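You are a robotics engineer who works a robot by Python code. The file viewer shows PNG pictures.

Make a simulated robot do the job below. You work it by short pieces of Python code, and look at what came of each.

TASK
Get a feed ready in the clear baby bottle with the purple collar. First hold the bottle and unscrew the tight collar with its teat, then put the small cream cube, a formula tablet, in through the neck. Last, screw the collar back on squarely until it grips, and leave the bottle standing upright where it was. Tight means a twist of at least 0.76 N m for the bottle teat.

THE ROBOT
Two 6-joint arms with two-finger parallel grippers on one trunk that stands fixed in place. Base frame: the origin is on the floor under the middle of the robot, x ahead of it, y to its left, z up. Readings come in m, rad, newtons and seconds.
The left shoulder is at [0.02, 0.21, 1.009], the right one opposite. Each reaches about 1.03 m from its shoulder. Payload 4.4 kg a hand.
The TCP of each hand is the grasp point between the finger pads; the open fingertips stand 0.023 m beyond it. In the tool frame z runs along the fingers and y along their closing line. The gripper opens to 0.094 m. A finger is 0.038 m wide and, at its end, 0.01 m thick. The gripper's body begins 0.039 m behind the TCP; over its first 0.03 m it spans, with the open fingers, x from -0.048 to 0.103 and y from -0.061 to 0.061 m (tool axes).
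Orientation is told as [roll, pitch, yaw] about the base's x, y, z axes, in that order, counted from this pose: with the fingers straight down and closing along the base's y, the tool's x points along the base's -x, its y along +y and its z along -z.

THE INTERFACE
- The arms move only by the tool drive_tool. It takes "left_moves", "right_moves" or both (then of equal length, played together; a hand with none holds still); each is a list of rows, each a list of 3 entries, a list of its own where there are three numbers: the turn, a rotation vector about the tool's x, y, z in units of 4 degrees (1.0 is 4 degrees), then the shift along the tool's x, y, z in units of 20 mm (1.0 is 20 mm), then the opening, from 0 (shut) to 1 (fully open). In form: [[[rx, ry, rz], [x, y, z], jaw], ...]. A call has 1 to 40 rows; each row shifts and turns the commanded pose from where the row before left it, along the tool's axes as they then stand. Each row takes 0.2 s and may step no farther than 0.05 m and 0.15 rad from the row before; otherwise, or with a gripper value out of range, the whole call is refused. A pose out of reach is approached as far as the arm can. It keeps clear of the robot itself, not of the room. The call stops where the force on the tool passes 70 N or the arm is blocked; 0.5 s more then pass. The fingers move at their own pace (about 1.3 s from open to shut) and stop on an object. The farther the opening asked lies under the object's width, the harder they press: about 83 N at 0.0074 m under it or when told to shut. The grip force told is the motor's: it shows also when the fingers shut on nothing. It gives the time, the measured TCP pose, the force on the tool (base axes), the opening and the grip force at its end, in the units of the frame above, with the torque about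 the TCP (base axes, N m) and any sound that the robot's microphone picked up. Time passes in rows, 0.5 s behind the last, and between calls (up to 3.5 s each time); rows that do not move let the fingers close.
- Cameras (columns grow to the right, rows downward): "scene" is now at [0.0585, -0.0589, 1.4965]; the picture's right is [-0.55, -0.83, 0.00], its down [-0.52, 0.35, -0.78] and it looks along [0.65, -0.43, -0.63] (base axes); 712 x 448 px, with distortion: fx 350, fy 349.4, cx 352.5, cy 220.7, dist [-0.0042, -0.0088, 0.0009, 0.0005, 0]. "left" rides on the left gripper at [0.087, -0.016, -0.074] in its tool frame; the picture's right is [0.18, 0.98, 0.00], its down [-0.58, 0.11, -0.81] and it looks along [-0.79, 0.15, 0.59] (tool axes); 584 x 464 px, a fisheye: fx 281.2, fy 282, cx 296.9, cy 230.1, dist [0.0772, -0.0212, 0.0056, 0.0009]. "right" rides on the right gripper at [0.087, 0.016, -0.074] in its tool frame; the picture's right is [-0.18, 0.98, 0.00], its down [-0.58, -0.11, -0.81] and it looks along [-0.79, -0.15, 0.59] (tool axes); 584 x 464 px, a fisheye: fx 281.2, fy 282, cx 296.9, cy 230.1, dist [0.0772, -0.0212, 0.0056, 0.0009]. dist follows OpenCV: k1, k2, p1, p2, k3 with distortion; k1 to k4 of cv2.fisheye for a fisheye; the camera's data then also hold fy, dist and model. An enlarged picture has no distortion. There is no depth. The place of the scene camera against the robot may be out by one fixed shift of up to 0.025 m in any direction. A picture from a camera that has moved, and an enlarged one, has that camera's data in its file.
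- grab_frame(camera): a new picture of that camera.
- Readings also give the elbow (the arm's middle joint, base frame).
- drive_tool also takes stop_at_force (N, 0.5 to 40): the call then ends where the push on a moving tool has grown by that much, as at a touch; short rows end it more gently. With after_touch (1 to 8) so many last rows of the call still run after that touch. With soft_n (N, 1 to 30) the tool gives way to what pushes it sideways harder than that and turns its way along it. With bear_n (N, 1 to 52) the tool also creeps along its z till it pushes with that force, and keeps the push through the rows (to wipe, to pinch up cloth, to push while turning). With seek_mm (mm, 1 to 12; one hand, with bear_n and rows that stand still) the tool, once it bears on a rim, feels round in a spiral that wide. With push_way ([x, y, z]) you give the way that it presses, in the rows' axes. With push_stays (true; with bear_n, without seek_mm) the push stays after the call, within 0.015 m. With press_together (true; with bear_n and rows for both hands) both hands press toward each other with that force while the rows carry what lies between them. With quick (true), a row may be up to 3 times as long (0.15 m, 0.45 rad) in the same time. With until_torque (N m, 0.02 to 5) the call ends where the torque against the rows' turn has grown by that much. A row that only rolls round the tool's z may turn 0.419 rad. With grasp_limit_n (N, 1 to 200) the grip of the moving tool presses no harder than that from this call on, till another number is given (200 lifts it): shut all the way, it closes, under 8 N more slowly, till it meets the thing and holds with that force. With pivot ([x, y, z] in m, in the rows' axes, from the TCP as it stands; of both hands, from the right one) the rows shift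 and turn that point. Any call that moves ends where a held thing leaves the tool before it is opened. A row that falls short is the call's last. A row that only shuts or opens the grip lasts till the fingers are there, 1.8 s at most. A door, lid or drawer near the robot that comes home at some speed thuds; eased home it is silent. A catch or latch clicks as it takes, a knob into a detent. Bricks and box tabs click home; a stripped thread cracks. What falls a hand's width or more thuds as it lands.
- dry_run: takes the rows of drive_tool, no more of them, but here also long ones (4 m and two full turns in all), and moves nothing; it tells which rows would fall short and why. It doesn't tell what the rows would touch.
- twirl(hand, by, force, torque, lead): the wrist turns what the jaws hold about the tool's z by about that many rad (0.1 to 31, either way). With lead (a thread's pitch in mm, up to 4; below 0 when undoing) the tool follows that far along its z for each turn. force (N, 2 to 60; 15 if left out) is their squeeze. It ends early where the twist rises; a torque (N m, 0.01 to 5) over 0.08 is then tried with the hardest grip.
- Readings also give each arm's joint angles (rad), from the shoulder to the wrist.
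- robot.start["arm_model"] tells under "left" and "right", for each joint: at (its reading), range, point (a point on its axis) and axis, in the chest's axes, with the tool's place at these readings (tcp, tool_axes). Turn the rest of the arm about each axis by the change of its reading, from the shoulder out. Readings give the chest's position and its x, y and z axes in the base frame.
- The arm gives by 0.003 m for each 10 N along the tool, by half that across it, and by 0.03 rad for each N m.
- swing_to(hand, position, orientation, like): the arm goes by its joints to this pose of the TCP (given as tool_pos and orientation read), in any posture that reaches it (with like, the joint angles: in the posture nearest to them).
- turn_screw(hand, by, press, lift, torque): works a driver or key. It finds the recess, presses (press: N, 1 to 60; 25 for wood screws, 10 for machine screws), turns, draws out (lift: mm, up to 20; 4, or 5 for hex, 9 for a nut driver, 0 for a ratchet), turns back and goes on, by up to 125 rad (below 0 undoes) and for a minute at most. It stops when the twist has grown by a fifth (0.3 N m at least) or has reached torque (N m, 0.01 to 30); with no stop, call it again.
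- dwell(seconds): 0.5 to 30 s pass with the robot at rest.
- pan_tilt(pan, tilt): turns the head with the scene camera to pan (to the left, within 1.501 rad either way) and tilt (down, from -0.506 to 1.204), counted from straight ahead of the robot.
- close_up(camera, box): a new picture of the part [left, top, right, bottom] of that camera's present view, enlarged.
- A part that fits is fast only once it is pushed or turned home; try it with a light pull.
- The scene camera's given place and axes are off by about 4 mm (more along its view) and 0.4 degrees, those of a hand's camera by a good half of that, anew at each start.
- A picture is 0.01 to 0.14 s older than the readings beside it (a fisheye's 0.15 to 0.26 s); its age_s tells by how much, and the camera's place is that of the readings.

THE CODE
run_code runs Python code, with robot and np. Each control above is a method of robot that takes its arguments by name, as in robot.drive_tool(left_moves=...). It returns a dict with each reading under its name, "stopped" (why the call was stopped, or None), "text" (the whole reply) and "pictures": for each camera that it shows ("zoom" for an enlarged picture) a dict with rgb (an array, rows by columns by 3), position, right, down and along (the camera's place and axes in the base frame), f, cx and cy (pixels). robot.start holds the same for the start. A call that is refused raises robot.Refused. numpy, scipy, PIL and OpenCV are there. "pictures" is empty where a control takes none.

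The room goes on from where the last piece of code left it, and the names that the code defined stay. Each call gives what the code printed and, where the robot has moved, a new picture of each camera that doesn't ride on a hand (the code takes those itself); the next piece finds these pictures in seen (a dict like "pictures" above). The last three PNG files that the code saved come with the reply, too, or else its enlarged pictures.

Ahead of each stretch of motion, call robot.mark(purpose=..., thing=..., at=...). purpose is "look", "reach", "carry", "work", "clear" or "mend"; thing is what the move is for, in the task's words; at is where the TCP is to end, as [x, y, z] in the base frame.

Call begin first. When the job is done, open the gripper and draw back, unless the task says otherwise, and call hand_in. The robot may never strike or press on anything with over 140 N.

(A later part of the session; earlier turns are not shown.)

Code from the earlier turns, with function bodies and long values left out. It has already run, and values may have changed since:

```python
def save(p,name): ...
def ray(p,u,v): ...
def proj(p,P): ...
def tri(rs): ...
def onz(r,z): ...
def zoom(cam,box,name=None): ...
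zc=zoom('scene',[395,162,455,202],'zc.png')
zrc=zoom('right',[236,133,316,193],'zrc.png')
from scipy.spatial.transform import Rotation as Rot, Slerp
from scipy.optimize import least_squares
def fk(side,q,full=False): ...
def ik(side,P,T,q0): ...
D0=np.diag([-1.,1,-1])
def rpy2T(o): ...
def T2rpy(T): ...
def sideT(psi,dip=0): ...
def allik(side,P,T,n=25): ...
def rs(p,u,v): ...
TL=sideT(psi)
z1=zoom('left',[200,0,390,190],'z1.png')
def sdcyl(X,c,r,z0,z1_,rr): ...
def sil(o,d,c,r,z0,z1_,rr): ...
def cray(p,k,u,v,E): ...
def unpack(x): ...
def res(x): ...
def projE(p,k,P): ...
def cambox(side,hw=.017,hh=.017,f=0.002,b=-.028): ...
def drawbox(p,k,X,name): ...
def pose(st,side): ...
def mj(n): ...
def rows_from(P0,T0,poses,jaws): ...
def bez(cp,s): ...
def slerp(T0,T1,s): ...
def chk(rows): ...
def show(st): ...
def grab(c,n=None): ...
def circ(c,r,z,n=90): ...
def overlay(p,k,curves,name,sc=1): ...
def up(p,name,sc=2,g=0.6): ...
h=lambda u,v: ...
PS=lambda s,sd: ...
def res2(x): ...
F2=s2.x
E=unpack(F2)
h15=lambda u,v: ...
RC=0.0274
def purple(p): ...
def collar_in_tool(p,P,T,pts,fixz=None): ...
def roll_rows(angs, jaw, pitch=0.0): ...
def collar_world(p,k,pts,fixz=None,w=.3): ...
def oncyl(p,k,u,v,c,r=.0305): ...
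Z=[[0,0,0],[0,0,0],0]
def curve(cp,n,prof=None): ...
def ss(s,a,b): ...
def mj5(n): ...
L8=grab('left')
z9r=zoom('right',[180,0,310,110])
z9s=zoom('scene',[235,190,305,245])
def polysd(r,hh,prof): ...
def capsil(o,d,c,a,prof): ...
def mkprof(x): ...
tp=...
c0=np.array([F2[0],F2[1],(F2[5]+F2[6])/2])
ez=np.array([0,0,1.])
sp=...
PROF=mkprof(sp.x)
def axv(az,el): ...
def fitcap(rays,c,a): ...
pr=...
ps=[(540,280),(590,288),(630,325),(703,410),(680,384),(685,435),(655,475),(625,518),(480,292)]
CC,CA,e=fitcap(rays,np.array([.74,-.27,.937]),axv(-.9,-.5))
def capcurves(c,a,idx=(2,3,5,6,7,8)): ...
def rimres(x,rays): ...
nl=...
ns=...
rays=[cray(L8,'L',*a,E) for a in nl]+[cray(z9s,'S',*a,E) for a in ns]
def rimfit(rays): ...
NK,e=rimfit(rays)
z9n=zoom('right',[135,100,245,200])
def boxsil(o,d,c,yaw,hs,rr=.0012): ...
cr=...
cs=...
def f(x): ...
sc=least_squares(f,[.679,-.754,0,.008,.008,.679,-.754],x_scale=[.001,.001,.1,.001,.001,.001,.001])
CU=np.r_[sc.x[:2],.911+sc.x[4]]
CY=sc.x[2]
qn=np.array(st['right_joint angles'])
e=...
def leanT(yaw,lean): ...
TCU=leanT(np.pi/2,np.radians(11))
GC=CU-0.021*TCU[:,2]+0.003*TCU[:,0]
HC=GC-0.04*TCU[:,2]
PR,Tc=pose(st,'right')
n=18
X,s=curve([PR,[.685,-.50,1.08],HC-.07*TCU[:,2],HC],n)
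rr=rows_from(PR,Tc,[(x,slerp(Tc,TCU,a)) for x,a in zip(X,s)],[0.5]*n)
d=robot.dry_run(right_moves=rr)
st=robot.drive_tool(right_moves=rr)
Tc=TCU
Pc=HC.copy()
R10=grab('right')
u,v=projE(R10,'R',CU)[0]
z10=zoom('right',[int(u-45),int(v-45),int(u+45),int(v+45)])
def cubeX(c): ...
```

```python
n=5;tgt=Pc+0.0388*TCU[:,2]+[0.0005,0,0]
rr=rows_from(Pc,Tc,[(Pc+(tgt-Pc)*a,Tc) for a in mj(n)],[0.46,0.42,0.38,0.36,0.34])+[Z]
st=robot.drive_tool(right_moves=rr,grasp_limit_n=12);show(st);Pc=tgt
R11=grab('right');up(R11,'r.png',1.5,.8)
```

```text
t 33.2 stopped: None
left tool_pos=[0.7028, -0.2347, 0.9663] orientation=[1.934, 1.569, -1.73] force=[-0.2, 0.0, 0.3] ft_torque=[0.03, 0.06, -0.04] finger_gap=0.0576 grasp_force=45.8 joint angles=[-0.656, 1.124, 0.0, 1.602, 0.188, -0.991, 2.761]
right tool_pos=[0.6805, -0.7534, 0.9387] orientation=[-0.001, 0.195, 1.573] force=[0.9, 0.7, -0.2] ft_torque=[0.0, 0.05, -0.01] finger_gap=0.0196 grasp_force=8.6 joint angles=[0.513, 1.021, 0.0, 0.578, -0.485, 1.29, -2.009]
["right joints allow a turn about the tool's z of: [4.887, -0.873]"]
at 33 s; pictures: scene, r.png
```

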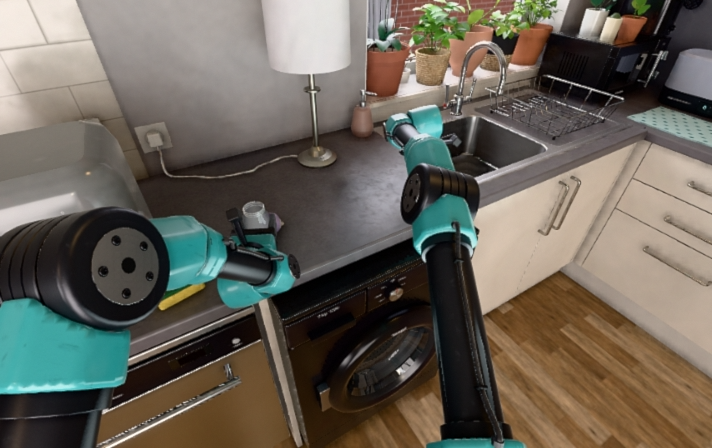

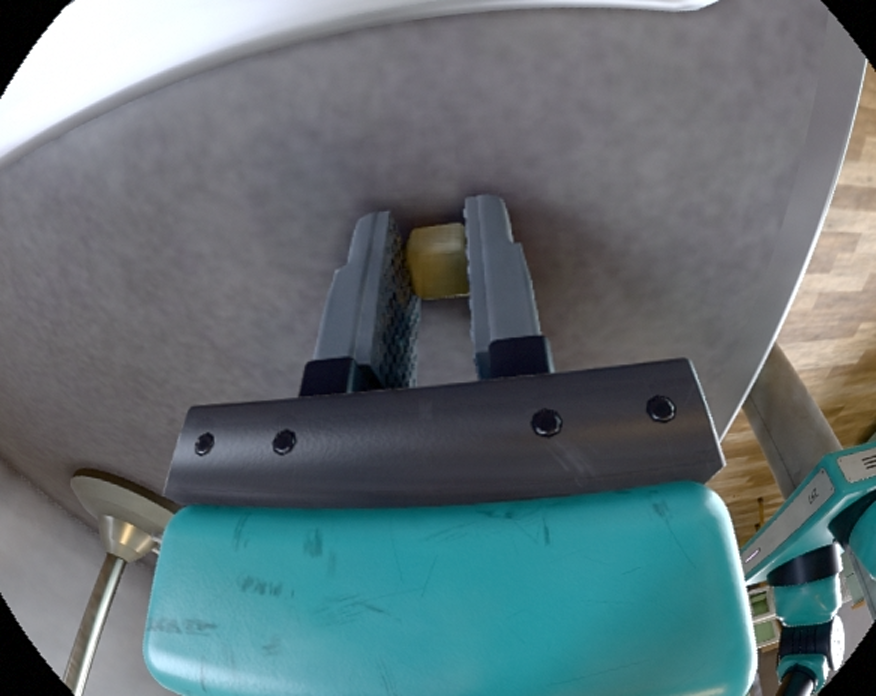

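```python
azc=np.arctan2(CA[1],CA[0]);elc=-np.arcsin(CA[2])
for el in (24,29,35):
    Tp=sideT(azc+np.pi,np.radians(el));Pp=CC-0.008*Tp[:,2]
    for q in allik('right',Pp,Tp,15): print('pick',el,q,fk('right',q,True)[2][[3,5]].ravel())
    el2=np.pi/2-elc-np.radians(el)
    for az in (109,90,70):
        Tq=sideT(np.radians(az),el2)@np.diag([-1,-1,1])
        assert abs((Tq@Tp.T@CA)[2]-1)<1e-6
        for q in allik('right',np.array([.699,-.2334,1.023])-.008*Tq[:,2],Tq,10): print('   place',az,round(np.degrees(el2)),q)
```

```text
pick 24 [0.1965 1.0855 0.     0.7552 0.6653 1.7987 1.096 ] [ 0.4444 -0.3513  1.1509  0.783  -0.4332  1.0132]
pick 24 [ 0.3423  1.0572  0.      1.0277 -2.5751 -1.6771 -2.3   ] [ 0.4226 -0.4109  1.1421  0.783  -0.4332  1.0132]
   place 109 34 [ 0.0777  0.8583  0.      1.014   0.5445  1.6297 -1.9929]
   place 90 34 [ 0.264   0.7229  0.      1.4807 -2.496  -1.2041  0.9861]
   place 90 34 [ 0.1003  0.7446  0.      1.2229  0.6429  1.3073 -1.8866]
   place 70 34 [ 0.2533  0.6157  0.      1.7266 -2.2484 -0.8567  0.9812]
   place 70 34 [ 0.1031  0.6412  0.      1.4218  0.7561  0.9579 -1.7952]
pick 29 [0.179  1.0578 0.     0.7962 0.5923 1.7378 1.0864] [ 0.4407 -0.3476  1.1649  0.7806 -0.4264  1.0276]
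pick 29 [ 0.3324  1.0328  0.      1.0409 -2.6347 -1.6244 -2.2921] [ 0.4194 -0.4092  1.1537  0.7806 -0.4264  1.0277]
   place 109 29 [ 0.257   0.8572  0.      1.2316 -2.6019 -1.575   0.8983]
   place 109 29 [ 0.0977  0.8793  0.      0.9873  0.6172  1.6811 -1.999 ]
   place 90 29 [ 0.1238  0.7595  0.      1.2099  0.7232  1.3482 -1.9256]
   place 90 29 [ 0.2768  0.7358  0.      1.4935 -2.4189 -1.2407  0.9344]
   place 70 29 [ 0.131   0.6517  0.      1.4187  0.8597  0.9936 -1.8792]
   place 70 29 [ 0.2631  0.6241  0.      1.7508 -2.1387 -0.8954  0.883 ]
pick 35 [ 0.3188  1.0039  0.      1.0588 -2.707  -1.5601 -2.2781] [ 0.4154 -0.4064  1.1677  0.7773 -0.4167  1.0441]
pick 35 [0.1571 1.0249 0.     0.8482 0.5063 1.6615 1.0825] [ 0.4357 -0.3427  1.1816  0.7773 -0.4167  1.0441]
   place 109 23 [ 0.1205  0.9046  0.      0.9591  0.7046  1.7404 -2.0013]
   place 109 23 [ 0.2698  0.8798  0.      1.233  -2.5278 -1.627   0.8783]
   place 90 23 [ 0.1504  0.7792  0.      1.1963  0.8165  1.3995 -1.9673]
   place 90 23 [ 0.2901  0.7532  0.      1.5074 -2.3316 -1.29    0.8778]
   place 70 23 [ 0.2737  0.6378  0.      1.7737 -2.0227 -0.9544  0.7801]
   place 70 23 [ 0.1631  0.6674  0.      1.4161  0.9764  1.0444 -1.972 ]
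at 33 s; pictures: none, as the robot has not moved
```

```python
YD=-0.72;TD=leanT(YD,0);DP=np.array([.699,-.2333,1.0515])+0.003*TD[:,0]
PR,_=pose(st,'right');n=26
X,s=curve([PR,PR-.05*TCU[:,2],[.685,-.62,1.06],[.695,-.36,1.11],DP+[0,-.005,.055],DP+[0,0,.025],DP],n)
rr=rows_from(PR,Tc,[(x,leanT(np.pi/2+(YD-np.pi/2)*a,np.radians(11)*(1-ss(a,.15,.8)))) for x,a in zip(X,s)],[0]*n)
print(chk(rr));d=robot.dry_run(right_moves=rr);print(d['text']);assert 'every row' in d['text']
robot.mark(purpose='carry',thing='formula tablet',at=DP.tolist())
st=robot.drive_tool(right_moves=rr);show(st);Tc=TD;print(DP)
R12=grab('right');up(R12,'r.png',1.5,.8);L12=grab('left');up(L12,'l.png',1.5,.8);z=zoom('scene',[200,150,320,260],'c.png')
```

```text
(np.float64(0.13432803706621463), np.float64(0.035054900163295905))
every row is in reach
t 38.7 stopped: None
left tool_pos=[0.7028, -0.2347, 0.9663] orientation=[1.888, 1.57, -1.777] force=[-0.1, -0.5, 0.3] ft_torque=[0.0, 0.01, -0.03] finger_gap=0.0576 grasp_force=45.8 joint angles=[-0.656, 1.124, 0.0, 1.602, 0.188, -0.991, 2.761]
right tool_pos=[0.6961, -0.2313, 1.0519] orientation=[-0.004, -0.002, -0.722] force=[-1.2, 0.1, 0.0] ft_torque=[0.02, -0.01, 0.01] finger_gap=0.0196 grasp_force=8.2 joint angles=[-0.18, 0.668, 0.0, 1.429, -0.384, 1.14, 1.08]
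["right joints allow a turn about the tool's z of: [1.92, -4.014]"]
[ 0.6967 -0.2313  1.0515]
at 39 s; pictures: scene, r.png, l.png, c.png
```

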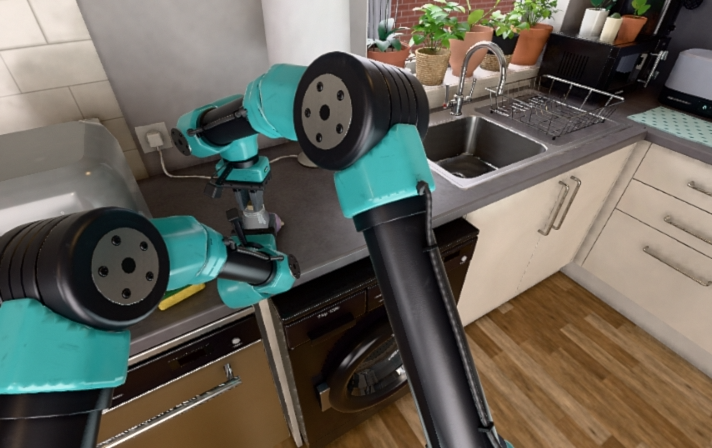

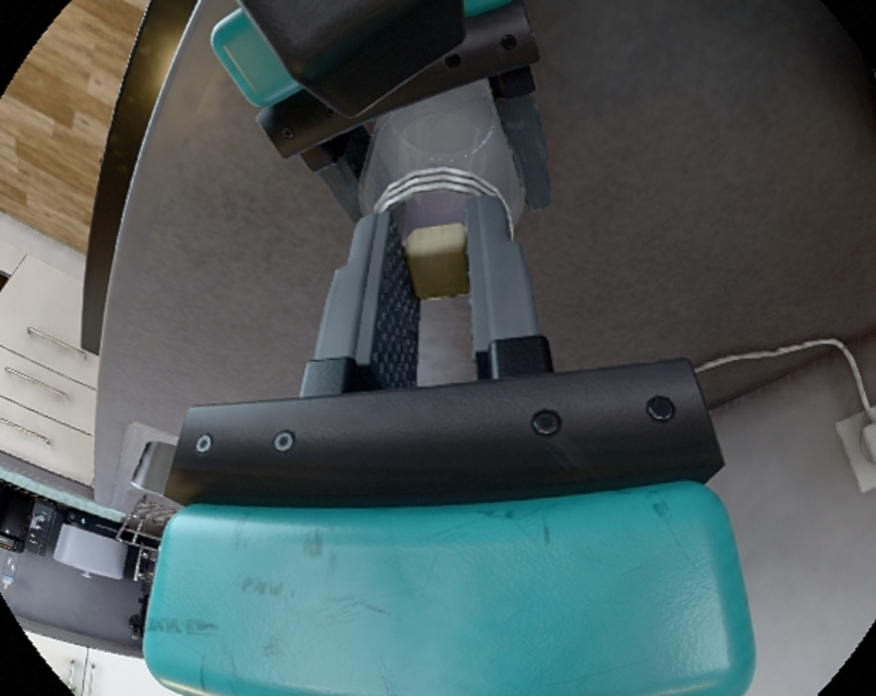

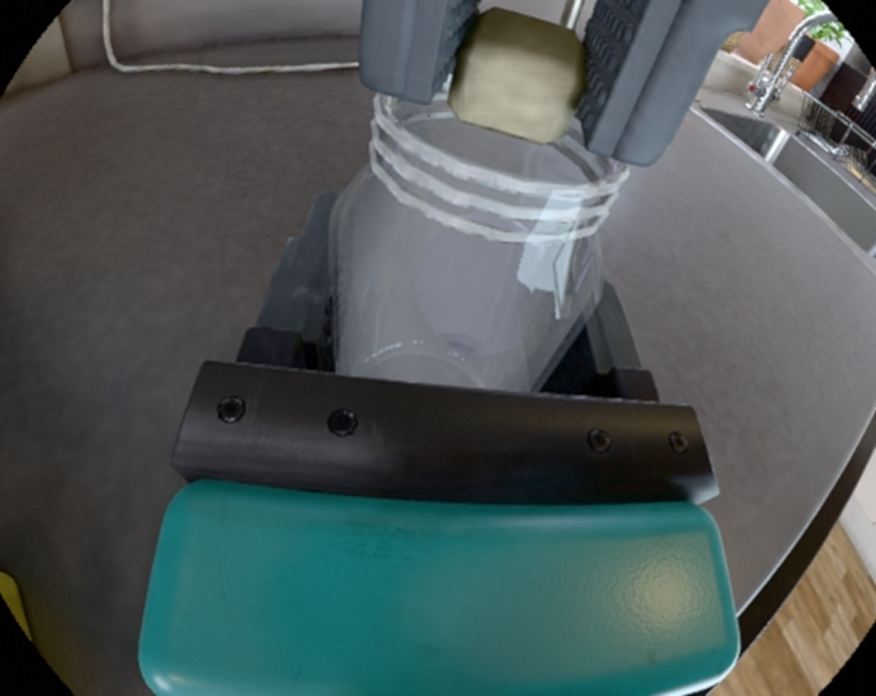

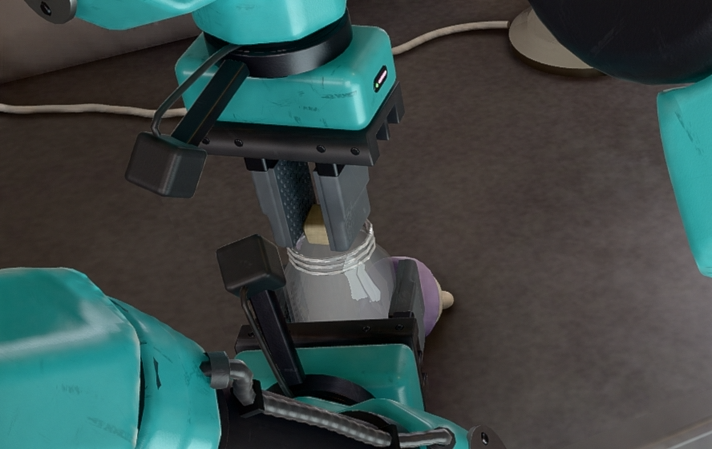

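```python
c,e=tri([cray(L12,'L',*h15(518,75),E),cray(R12,'R',*h15(440,261),E)]);print(c,e)
assert np.linalg.norm(c[:2]-NK[:2])<.004
robot.mark(purpose='carry',thing='formula tablet',at=[.696,-.2313,1.05])
st=robot.drive_tool(right_moves=[[[0,0,0],[0,0,.0022/.02],0],Z,[[0,0,0],[0,0,0],0.4]]);show(st)
R13=grab('right');up(R13,'r.png',1.5,.8);L13=grab('left');up(L13,'l.png',1.5,.8)
```

```text
[ 0.697  -0.2314  1.032 ] [np.float64(0.0007139038206363862), np.float64(0.0007139038206362384)]
t 39.6 stopped: None
left tool_pos=[0.7028, -0.2347, 0.9663] orientation=[1.908, 1.569, -1.755] force=[0.1, -0.2, -0.4] ft_torque=[0.02, 0.02, -0.02] finger_gap=0.0576 grasp_force=45.6 joint angles=[-0.656, 1.124, 0.0, 1.602, 0.188, -0.991, 2.761]
right tool_pos=[0.6976, -0.2313, 1.0493] orientation=[-0.001, -0.003, -0.721] force=[0.0, -0.2, -0.5] ft_torque=[0.02, -0.02, 0.01] finger_gap=0.0375 grasp_force=0.0 joint angles=[-0.178, 0.668, 0.0, 1.435, -0.386, 1.134, 1.082]
["right joints allow a turn about the tool's z of: [1.92, -4.014]", 'heard: thud']
at 40 s; pictures: scene, r.png, l.png
```

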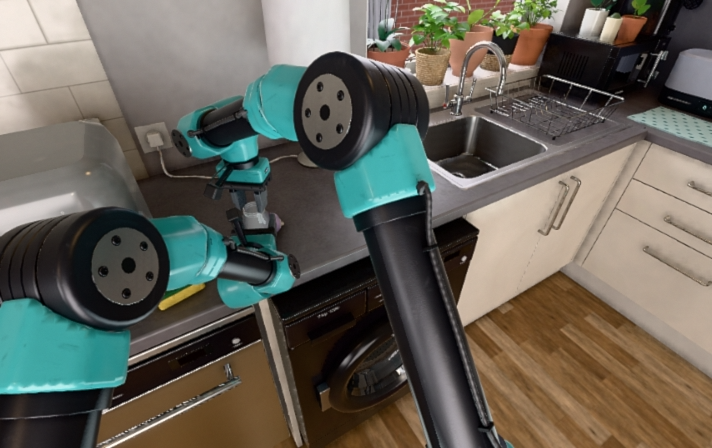

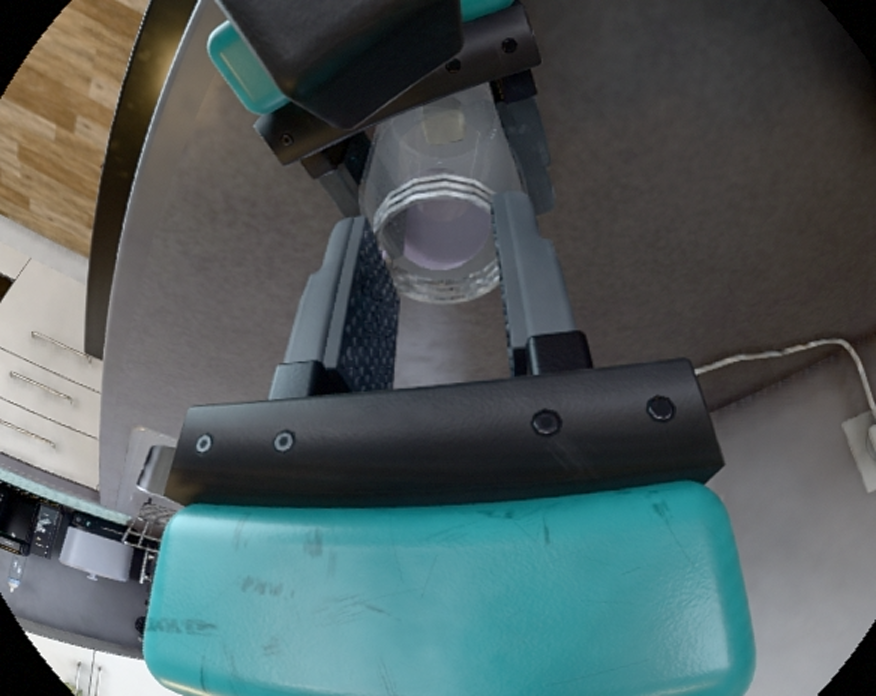

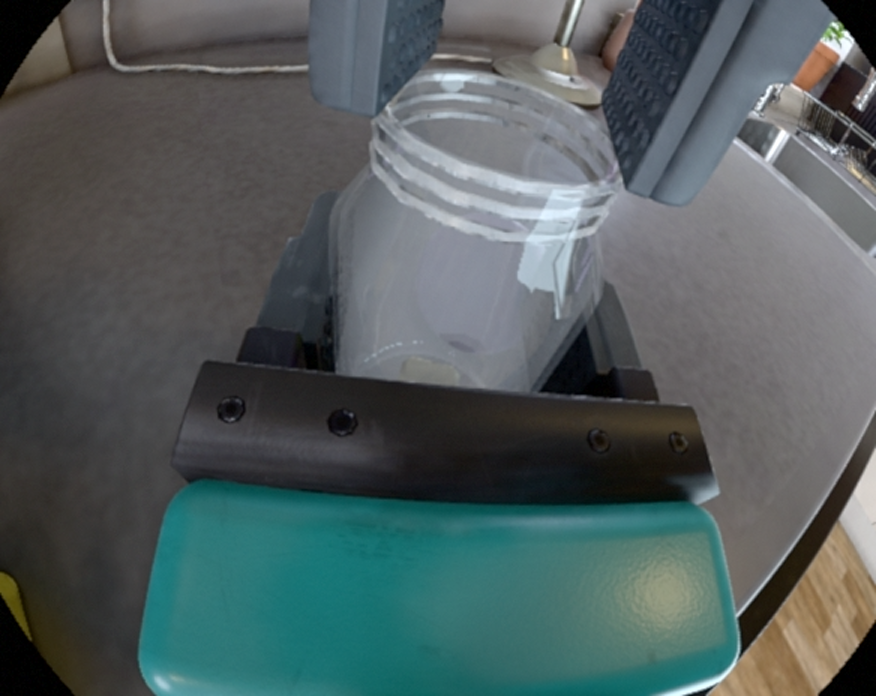

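```python
EL=np.radians(26);CIN=np.array([.001,0,.012])
Tp=sideT(azc+np.pi,EL);Gp=CC-Tp@CIN;Hp=Gp-.06*Tp[:,2]+[0,0,.005];print(Gp,Hp)
PR,_=pose(st,'right');n=18
X,s=curve([PR,PR+[0,0,.03],PR+[.02,-.06,.04],Hp+[.012,-.04,.06],Hp],n)
Rp=[(x,slerp(Tc,Tp,ss(a,.03,1.0)*.3+.7*a)) for x,a in zip(X,s)]
rr=rows_from(PR,Tc,Rp,0.4+0.4*ss(s,.1,.7))
PL,_=pose(st,'left');PLhome=PL.copy();SHIFT=-.025*TL[:,1]+[0,0,.003]
k=np.arange(1,n+1)
lr=rows_from(PL,TL,[(PL+np.r_[SHIFT[:2]*ss(i,8,16),SHIFT[2]*ss(i,6,10)],TL) for i in k],[0]*n)
for p,t in Rp[::2]: print(p,'tip corners',p+t@[.019,0,.023],p+t@[-.019,0,.023])
print(chk(rr),chk(lr));d=robot.dry_run(left_moves=lr,right_moves=rr);print(d['text']);assert 'every row' in d['text']
robot.mark(purpose='mend',thing='fallen purple collar with its teat',at=Gp.tolist())
st=robot.drive_tool(left_moves=lr,right_moves=rr);show(st);Tc=Tp
R14=grab('right');overlay(R14,'R',capcurves(CC,CA),'r.png',2);L14=grab('left');up(L14,'l.png',1.5,.8);z14s=zoom('scene',[220,170,340,260],'c.png')
```

```text
[ 0.7318 -0.284   0.9423] [ 0.7493 -0.335   0.9736]
[ 0.6976 -0.2313  1.0513] tip corners [ 0.6833 -0.2186  1.0284] [ 0.7118 -0.2438  1.0282]
[ 0.6989 -0.2352  1.0652] tip corners [ 0.6842 -0.2211  1.0433] [ 0.7121 -0.2468  1.0411]
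[ 0.7063 -0.2554  1.0777] tip corners [ 0.691  -0.2387  1.0582] [ 0.7174 -0.2653  1.0519]
[ 0.7186 -0.2858  1.076 ] tip corners [ 0.7029 -0.2656  1.0607] [ 0.7265 -0.2926  1.048 ]
[ 0.7329 -0.3176  1.0646] tip corners [ 0.7177 -0.2938  1.0549] [ 0.7371 -0.3198  1.0351]
[ 0.7463 -0.3436  1.0429] tip corners [ 0.7325 -0.3174  1.0395] [ 0.747  -0.3408  1.0132]
[ 0.7526 -0.3509  1.0122] tip corners [ 0.7407 -0.3236  1.0139] [ 0.7507 -0.3437  0.9833]
[ 0.7516 -0.3433  0.9878] tip corners [ 0.7412 -0.3158  0.993 ] [ 0.7483 -0.3332  0.96  ]
[ 0.7496 -0.3361  0.9753] tip corners [ 0.7401 -0.3086  0.9821] [ 0.7457 -0.3246  0.948 ]
(np.float64(0.11763363959551446), np.float64(0.01859289135363928)) (np.float64(0.0), np.float64(0.004589843750000023))
right hand would fall short: row 13 (row 13: joint 5 at its end (1 is at the shoulder); short by 0.008 m and 0.052 rad; another posture of the arm reaches the last pose)
Traceback (most recent call last):
  File "code35", line 12, in <module>
    print(chk(rr),chk(lr));d=robot.dry_run(left_moves=lr,right_moves=rr);print(d['text']);assert 'every row' in d['text']
                                                                                                 ^^^^^^^^^^^^^^^^^^^^^^^^
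AssertionError
at 40 s; pictures: scene
```

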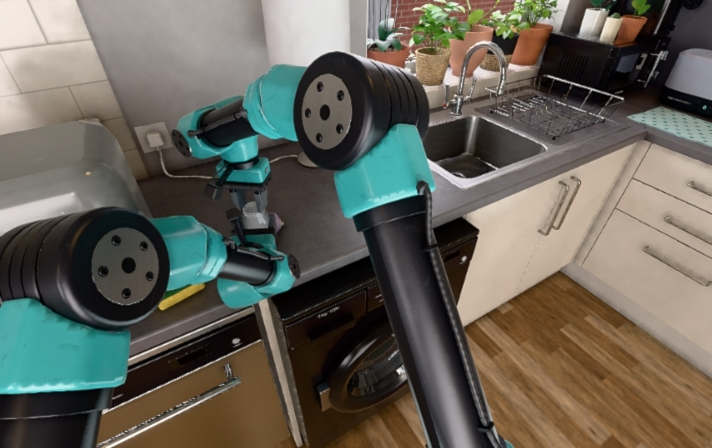

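```python
Hp=Gp-.018*Tp[:,2]+[0,0,.022];print(Hp)
X,s=curve([PR,PR+[0,0,.02],PR+[.015,-.05,.025],Hp+[.003,-.02,.05],Hp],n)
Rp=[(x,slerp(Tc,Tp,a)) for x,a in zip(X,s)]
rr=rows_from(PR,Tc,Rp,0.4+0.4*ss(s,.1,.7))
lr=rows_from(PL,TL,[(PL+np.r_[SHIFT[:2]*ss(i,6,14),SHIFT[2]*ss(i,4,8)],TL) for i in k],[0]*n)
q=np.array(st['right_joint angles'])
for p,t in Rp[1::2]:
    q,e=ik('right',p,t,q);print(p,'tips',p+t@[.019,0,.023],p+t@[-.019,0,.023],'cam',p+t@[.1,.016,-.06],q[[3,5]],round(e,4))
print(chk(rr),chk(lr));d=robot.dry_run(left_moves=lr,right_moves=rr);print(d['text'])
```

```text
[ 0.737  -0.2993  0.9722]
[ 0.6978 -0.2321  1.0549] tips [ 0.6833 -0.2186  1.0326] [ 0.7114 -0.2441  1.0312] cam [ 0.6358 -0.1551  1.1187] [1.3948 1.1711] 0.0
[ 0.701  -0.2419  1.0653] tips [ 0.6859 -0.2259  1.0451] [ 0.7127 -0.2523  1.0399] cam [ 0.6462 -0.1683  1.139 ] [1.2959 1.2704] 0.0
[ 0.7086 -0.2622  1.066 ] tips [ 0.693  -0.243   1.0494] [ 0.7175 -0.27    1.0386] cam [ 0.6648 -0.1956  1.1526] [1.1549 1.4036] 0.0
[ 0.7186 -0.2841  1.0565] tips [ 0.7031 -0.2617  1.0445] [ 0.7243 -0.2883  1.0275] cam [ 0.6886 -0.2286  1.1558] [0.9907 1.5556] 0.0
[ 0.7289 -0.3012  1.0379] tips [ 0.7142 -0.2761  1.0312] [ 0.7313 -0.3011  1.0082] cam [ 0.7134 -0.2602  1.1472] [0.827  1.7012] 0.0
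[ 0.7353 -0.3077  1.0138] tips [ 0.7222 -0.2809  1.0123] [ 0.735  -0.3032  0.9843] cam [ 0.7335 -0.2827  1.1288] [0.7144 1.8006] 0.0
[ 0.7374 -0.3055  0.9921] tips [ 0.7259 -0.2781  0.995 ] [ 0.735  -0.2974  0.9635] cam [ 0.7463 -0.2953  1.109 ] [0.6714 1.8452] 0.0
[ 0.7373 -0.3013  0.9775] tips [ 0.7273 -0.2738  0.9834] [ 0.7337 -0.2906  0.9499] cam [ 0.7532 -0.3016  1.0941] [0.6675 1.8581] 0.0
[ 0.737  -0.2993  0.9722] tips [ 0.7276 -0.2719  0.9792] [ 0.733  -0.2876  0.9451] cam [ 0.7554 -0.3036  1.0884] [0.6705 1.86  ] 0.0
(np.float64(0.1012859750368079), np.float64(0.013689711336001914)) (np.float64(0.0), np.float64(0.004589843750000023))
every row is in reach
at 40 s; pictures: scene
```

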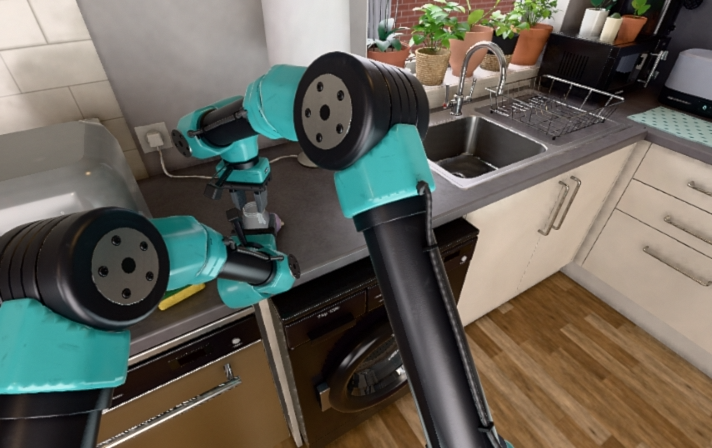

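```python
def fingerpts(P,T,gap):
    g=np.array([[x,sg*(gap/2+y),z] for x in np.linspace(-.019,.019,5) for sg in(-1,1) for y in(0,.012) for z in np.linspace(-.039,.023,6)])
    return P+g@T.T
def clearance(P,T,gap,PLx):
    X=fingerpts(P,T,gap);b=PLx-.004*TL[:,2]
    d1=min(sdcyl(X,b,.031,PLx[2]-.056,PLx[2]+.036,.004).min(),sdcyl(X,b,.0245,.95,PLx[2]+.0575,.001).min())
    Y=(X-PLx)@TL;Y[:,1]=np.abs(Y[:,1]);qq=np.abs(Y-[0,.036,-.008])-[.019,.008,.031]
    return round(d1,4),round(np.linalg.norm(np.maximum(qq,0),axis=1).min(),4)
Hp=Gp-.018*Tp[:,2]+[0,0,.03]
X,s=curve([PR,PR+[0,0,.022],PR+[.015,-.05,.03],Hp+[.003,-.02,.05],Hp],n)
Rp=[(x,slerp(Tc,Tp,a)) for x,a in zip(X,s)];jw=0.4+0.4*ss(s,.1,.7)
rr=rows_from(PR,Tc,Rp,jw)
cl=[clearance(p,t,j*.094,PL+np.r_[SHIFT[:2]*ss(i,6,14),SHIFT[2]*ss(i,4,8)]) for (p,t),j,i in zip(Rp,jw,k)]
print(np.array(cl).T,clearance(Gp,Tp,.075,PL+SHIFT))
d=robot.dry_run(left_moves=lr,right_moves=rr);print(d['text']);assert 'every row' in d['text'] and np.array(cl)[2:].min()>.007
robot.mark(purpose='mend',thing='fallen purple collar with its teat',at=Gp.tolist())
st=robot.drive_tool(left_moves=lr,right_moves=rr);show(st);Tc=Tp;print(Hp)
R14=grab('right');overlay(R14,'R',capcurves(CC,CA),'r.png',2);L14=grab('left');up(L14,'l.png',1.5,.8);z14s=zoom('scene',[220,170,340,260],'c.png')
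```

```text
[[0.0038 0.0074 0.0126 0.0183 0.0217 0.0227 0.0235 0.025  0.0273 0.0318
  0.0378 0.0418 0.0413 0.041  0.0407 0.0403 0.0399 0.0397]
 [0.0422 0.0456 0.0505 0.0549 0.0563 0.0547 0.0509 0.0492 0.0501 0.051
  0.0503 0.0477 0.0441 0.0392 0.0346 0.0315 0.0297 0.0291]] (np.float64(0.0258), np.float64(0.0184))
every row is in reach
t 43.6 stopped: None
left tool_pos=[0.7151, -0.2127, 0.9666] orientation=[2.003, 1.568, -1.659] force=[0.1, -0.3, -0.9] ft_torque=[0.0, 0.03, -0.02] finger_gap=0.0576 grasp_force=45.5 joint angles=[-0.618, 1.107, 0.0, 1.616, 0.145, -0.984, 2.779]
right tool_pos=[0.7349, -0.3, 0.9826] orientation=[-0.005, 1.116, -1.24] force=[0.5, 0.3, 0.3] ft_torque=[-0.02, 0.0, -0.04] finger_gap=0.0744 grasp_force=0.0 joint angles=[0.194, 1.061, 0.0, 0.674, 0.649, 1.869, 1.157]
["left joints allow a turn about the tool's z of: [5.76, -0.175]", "right joints allow a turn about the tool's z of: [1.745, -4.014]"]
[ 0.737  -0.2993  0.9802]
at 44 s; pictures: scene, r.png, l.png, c.png
```

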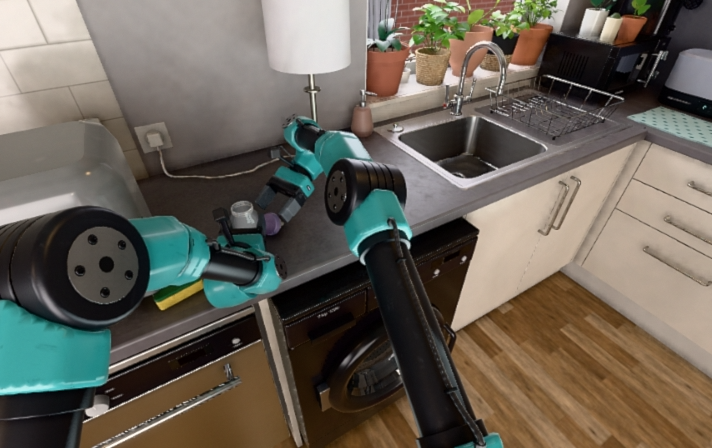

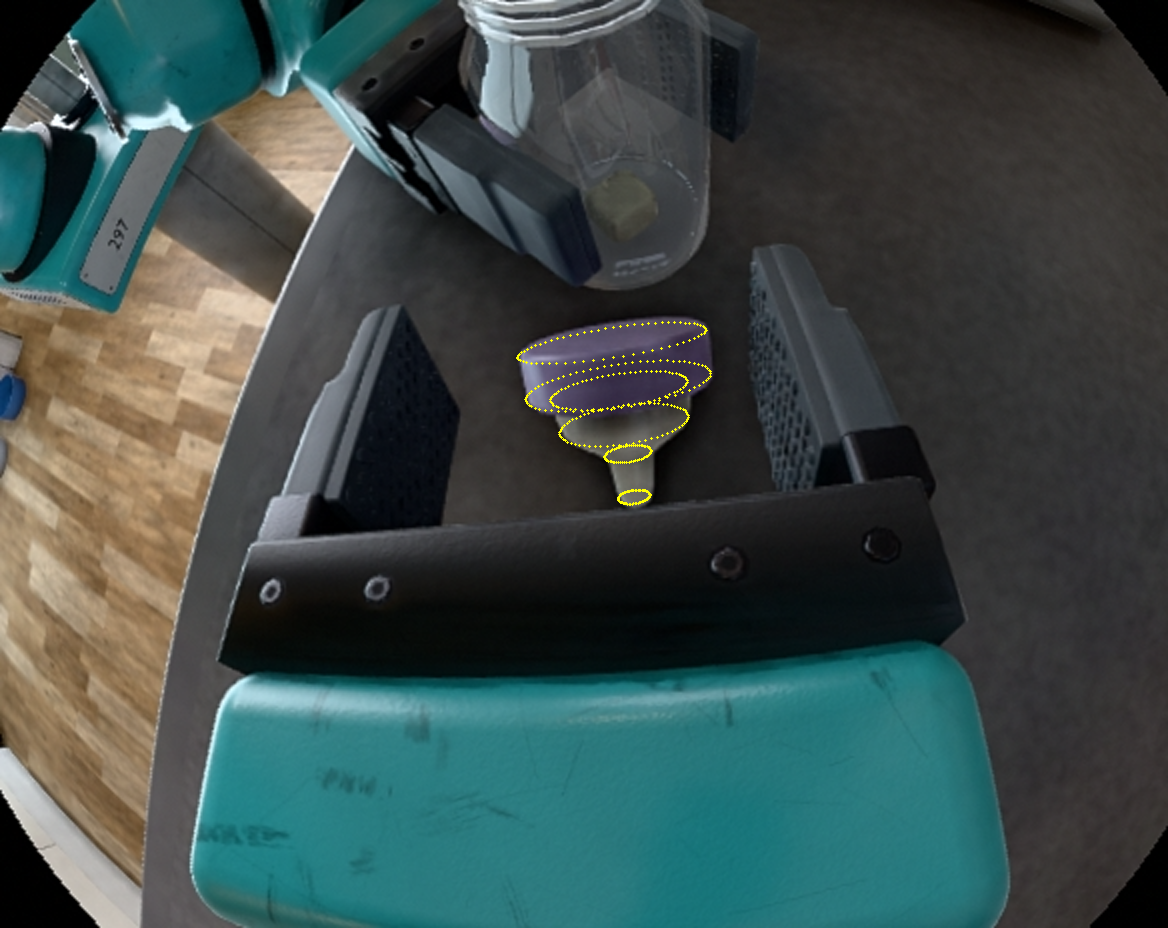

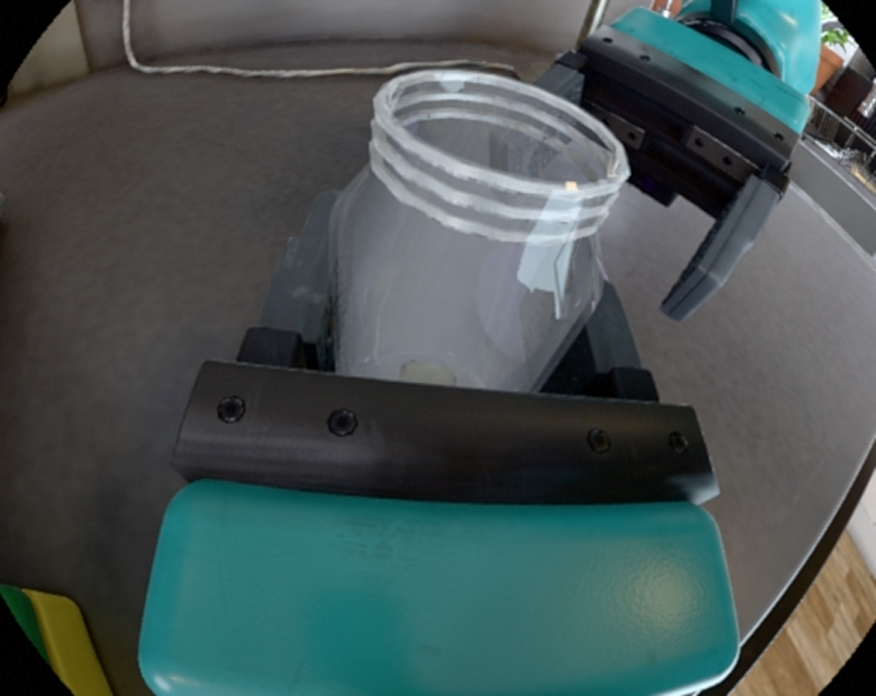

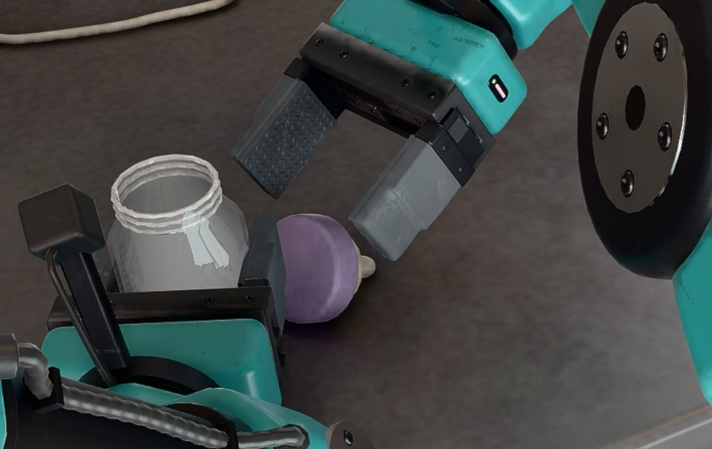

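```python
PR,_=pose(st,'right');n=6
rr=rows_from(PR,Tc,[(PR+(Gp+[0.0003,0,0.0003]-PR)*a,Tc) for a in mj(n)],[.8,.8,.78,.75,.72,.7])
st=robot.drive_tool(right_moves=rr);show(st)
P,T=pose(st,'right');print('cap in tool',T.T@(CC-P),T.T@CA)
R15=grab('right');overlay(R15,'R',capcurves(CC,CA),'r.png',2);z15s=zoom('scene',[230,185,320,250],'c.png')
```

```text
t 45.1 stopped: None
left tool_pos=[0.7151, -0.2128, 0.9666] orientation=[2.032, 1.566, -1.635] force=[-0.5, -0.1, -1.3] ft_torque=[0.04, -0.03, -0.03] finger_gap=0.0576 grasp_force=45.8 joint angles=[-0.618, 1.107, 0.0, 1.616, 0.145, -0.984, 2.779]
right tool_pos=[0.733, -0.2827, 0.9416] orientation=[-0.006, 1.116, -1.244] force=[0.4, 0.0, 0.3] ft_torque=[0.01, 0.0, 0.03] finger_gap=0.0674 grasp_force=0.0 joint angles=[0.19, 1.087, 0.0, 0.742, 0.635, 1.794, 1.101]
["right joints allow a turn about the tool's z of: [1.92, -4.014]"]
cap in tool [ 0.0013 -0.0015  0.0109] [-0.8452 -0.     -0.5345]
at 45 s; pictures: scene, r.png, c.png
```

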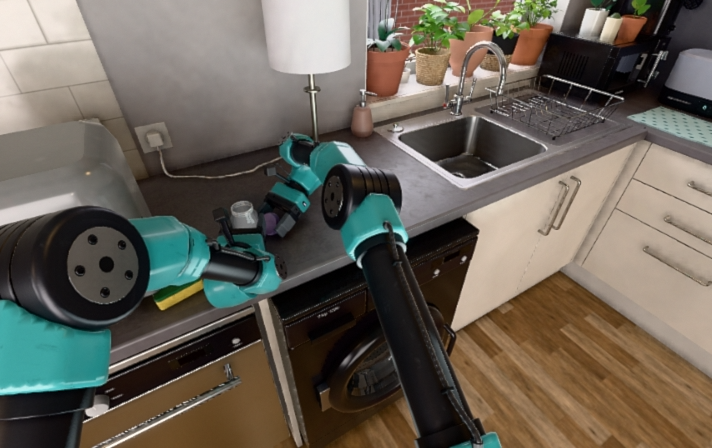

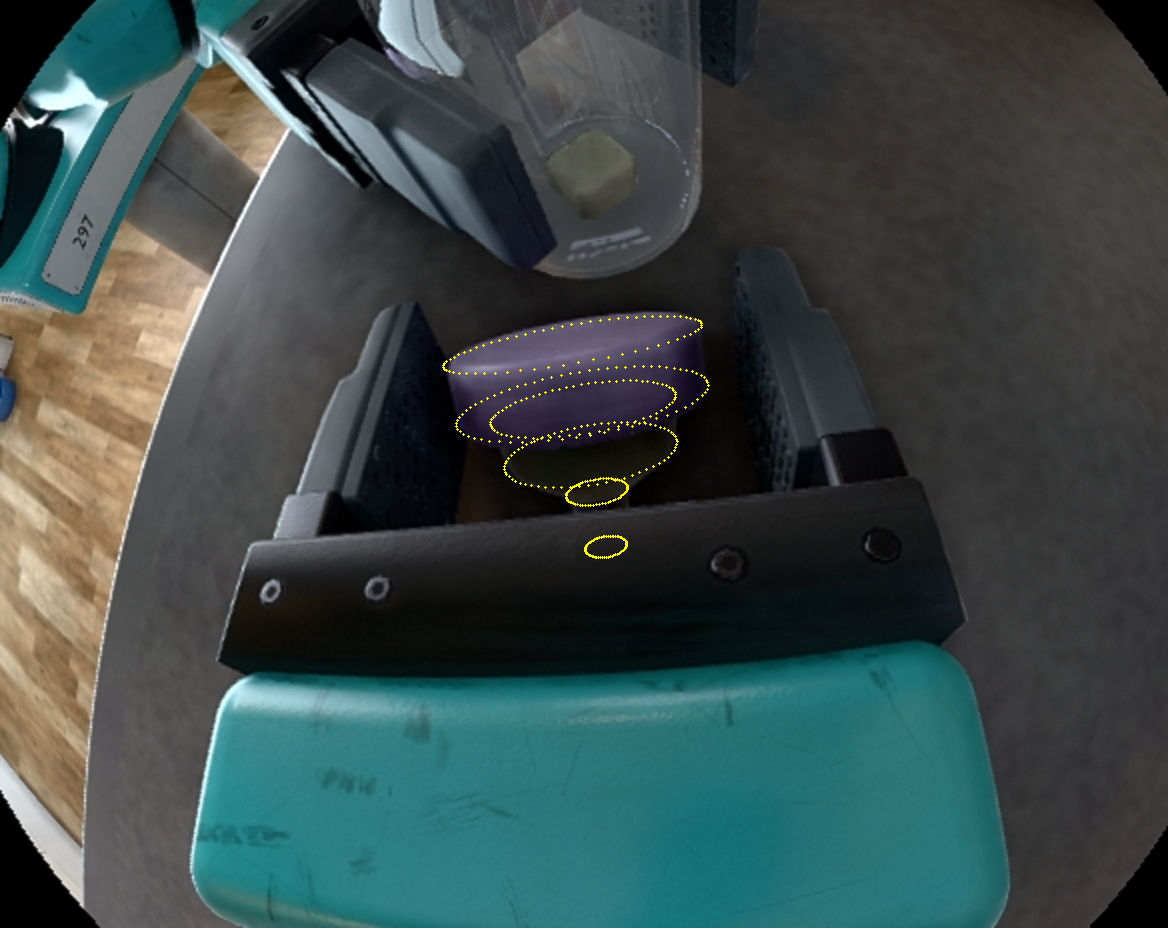

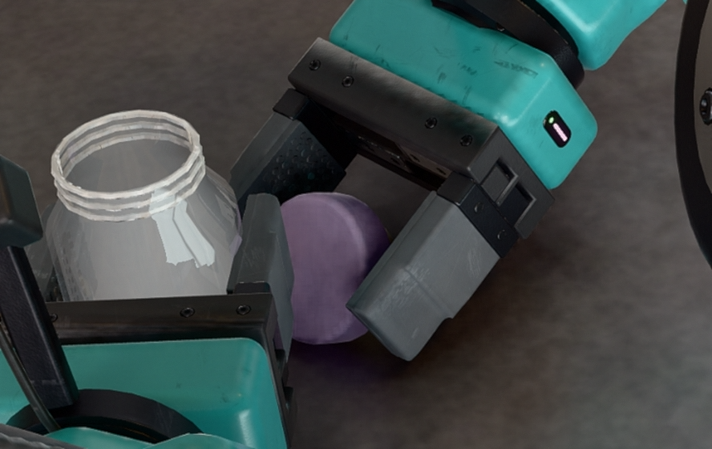

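```python
st=robot.drive_tool(right_moves=[[[0,0,0],[0,-.001/.02,0],.65],Z],grasp_limit_n=20);show(st)
R16=grab('right');overlay(R16,'R',capcurves(CC,CA),'r.png',2);z16r=zoom('right',[200,110,380,290]);up(z16r,'a.png',1.5,.6);z16s=zoom('scene',[230,185,320,250],'c.png');st16=st
```

```text
t 46.4 stopped: None
left tool_pos=[0.7151, -0.2128, 0.9666] orientation=[2.023, 1.567, -1.641] force=[0.0, 0.3, -0.2] ft_torque=[-0.05, 0.02, -0.05] finger_gap=0.0576 grasp_force=45.8 joint angles=[-0.618, 1.107, 0.0, 1.616, 0.145, -0.984, 2.779]
right tool_pos=[0.7336, -0.2825, 0.9431] orientation=[-0.006, 1.116, -1.244] force=[-0.6, -0.1, -0.4] ft_torque=[0.0, -0.03, 0.04] finger_gap=0.0543 grasp_force=15.5 joint angles=[0.19, 1.086, 0.0, 0.742, 0.635, 1.794, 1.103]
["right joints allow a turn about the tool's z of: [1.92, -4.014]"]
at 46 s; pictures: scene, r.png, a.png, c.png
```

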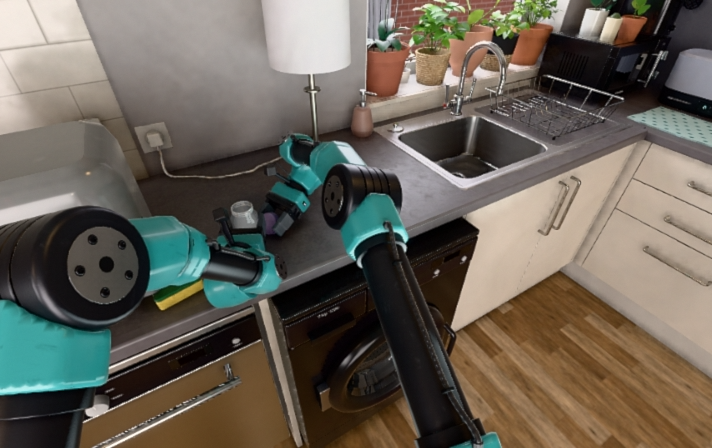

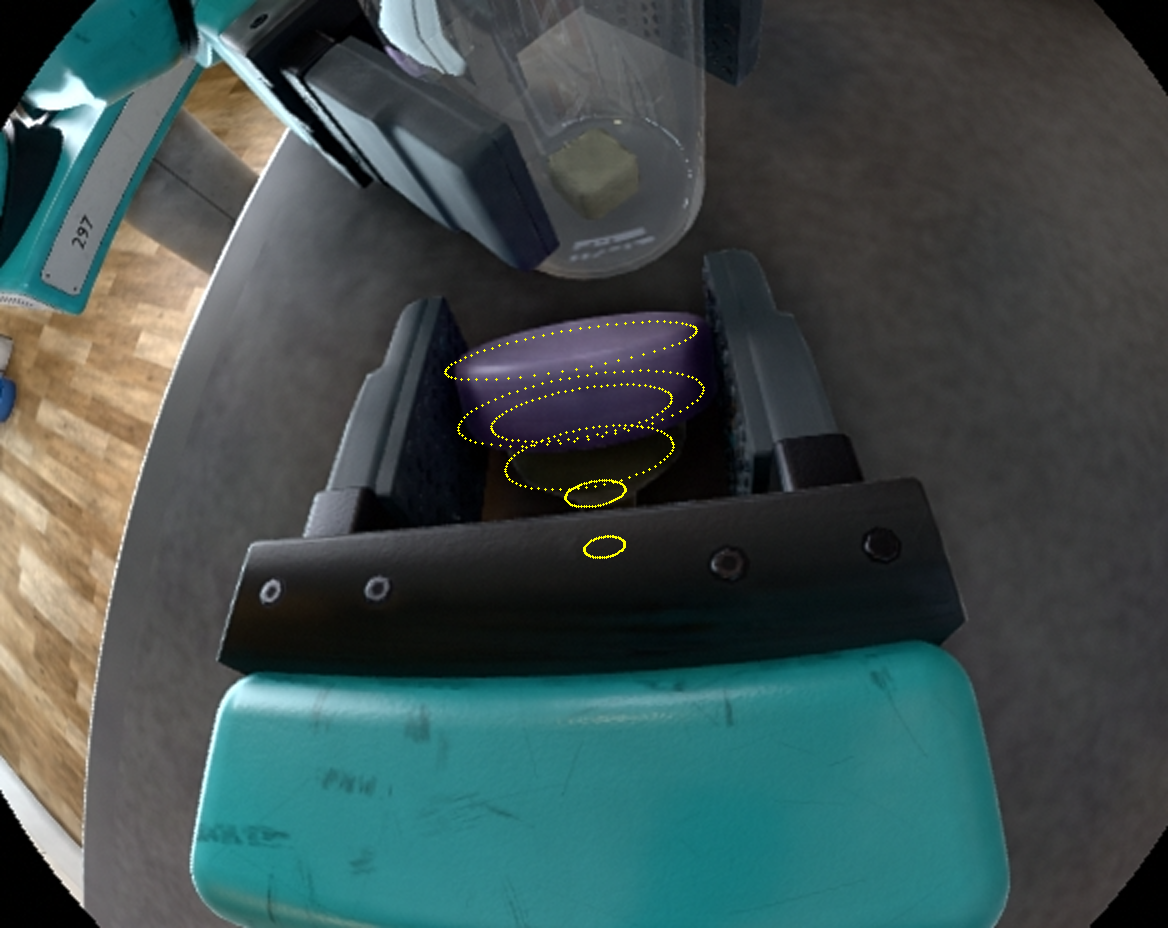

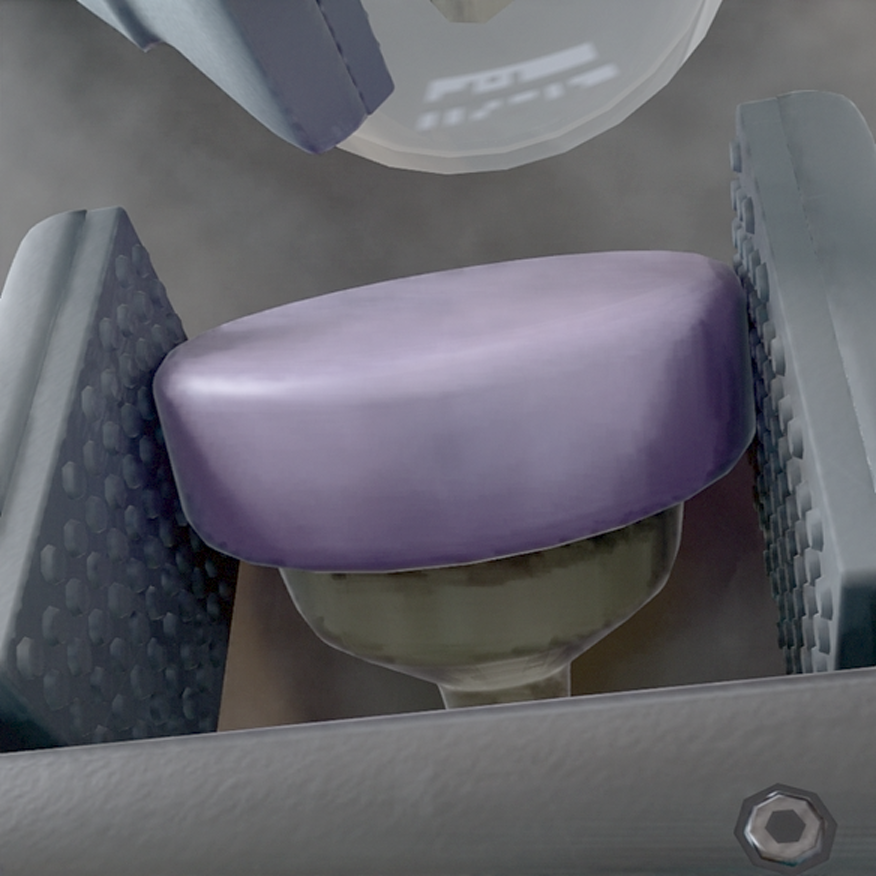

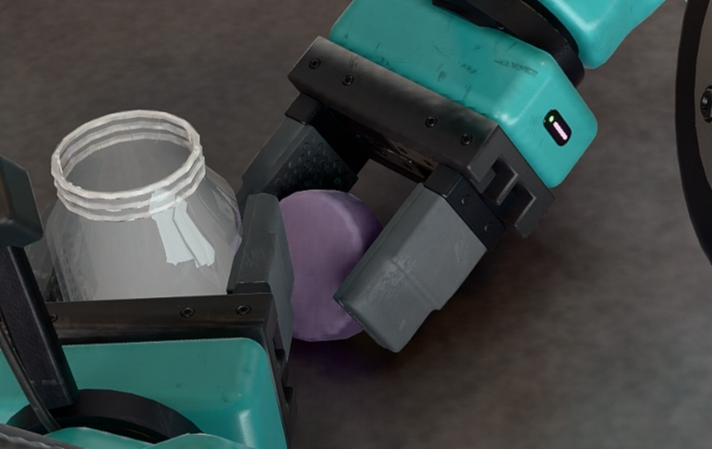

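```python
PR,_=pose(st,'right');n=6;tgt=PR+[0,-.012,.036]
robot.mark(purpose='mend',thing='purple collar with its teat',at=[0.7015,-0.2425,1.031])
rr=rows_from(PR,Tc,[(PR+(tgt-PR)*a,Tc) for a in mj(n)],[0]*n)
st=robot.drive_tool(right_moves=rr);show(st)
z17r=zoom('right',[200,110,380,290]);up(z17r,'a.png',1.5,.6);z17s=zoom('scene',[235,180,315,240]);up(z17s,'c.png',1.5,.7)
```

```text
t 47.9 stopped: None
left tool_pos=[0.715, -0.2128, 0.9666] orientation=[2.037, 1.568, -1.628] force=[-0.1, 0.3, -1.1] ft_torque=[0.0, -0.04, 0.0] finger_gap=0.0576 grasp_force=45.8 joint angles=[-0.618, 1.107, 0.0, 1.616, 0.145, -0.984, 2.779]
right tool_pos=[0.7321, -0.2964, 0.9787] orientation=[-0.004, 1.116, -1.241] force=[-0.6, -0.1, 0.0] ft_torque=[0.01, 0.01, -0.04] finger_gap=0.0542 grasp_force=15.1 joint angles=[0.19, 1.052, 0.0, 0.702, 0.646, 1.852, 1.147]
["right joints allow a turn about the tool's z of: [1.745, -4.014]"]
at 48 s; pictures: scene, a.png, c.png
```

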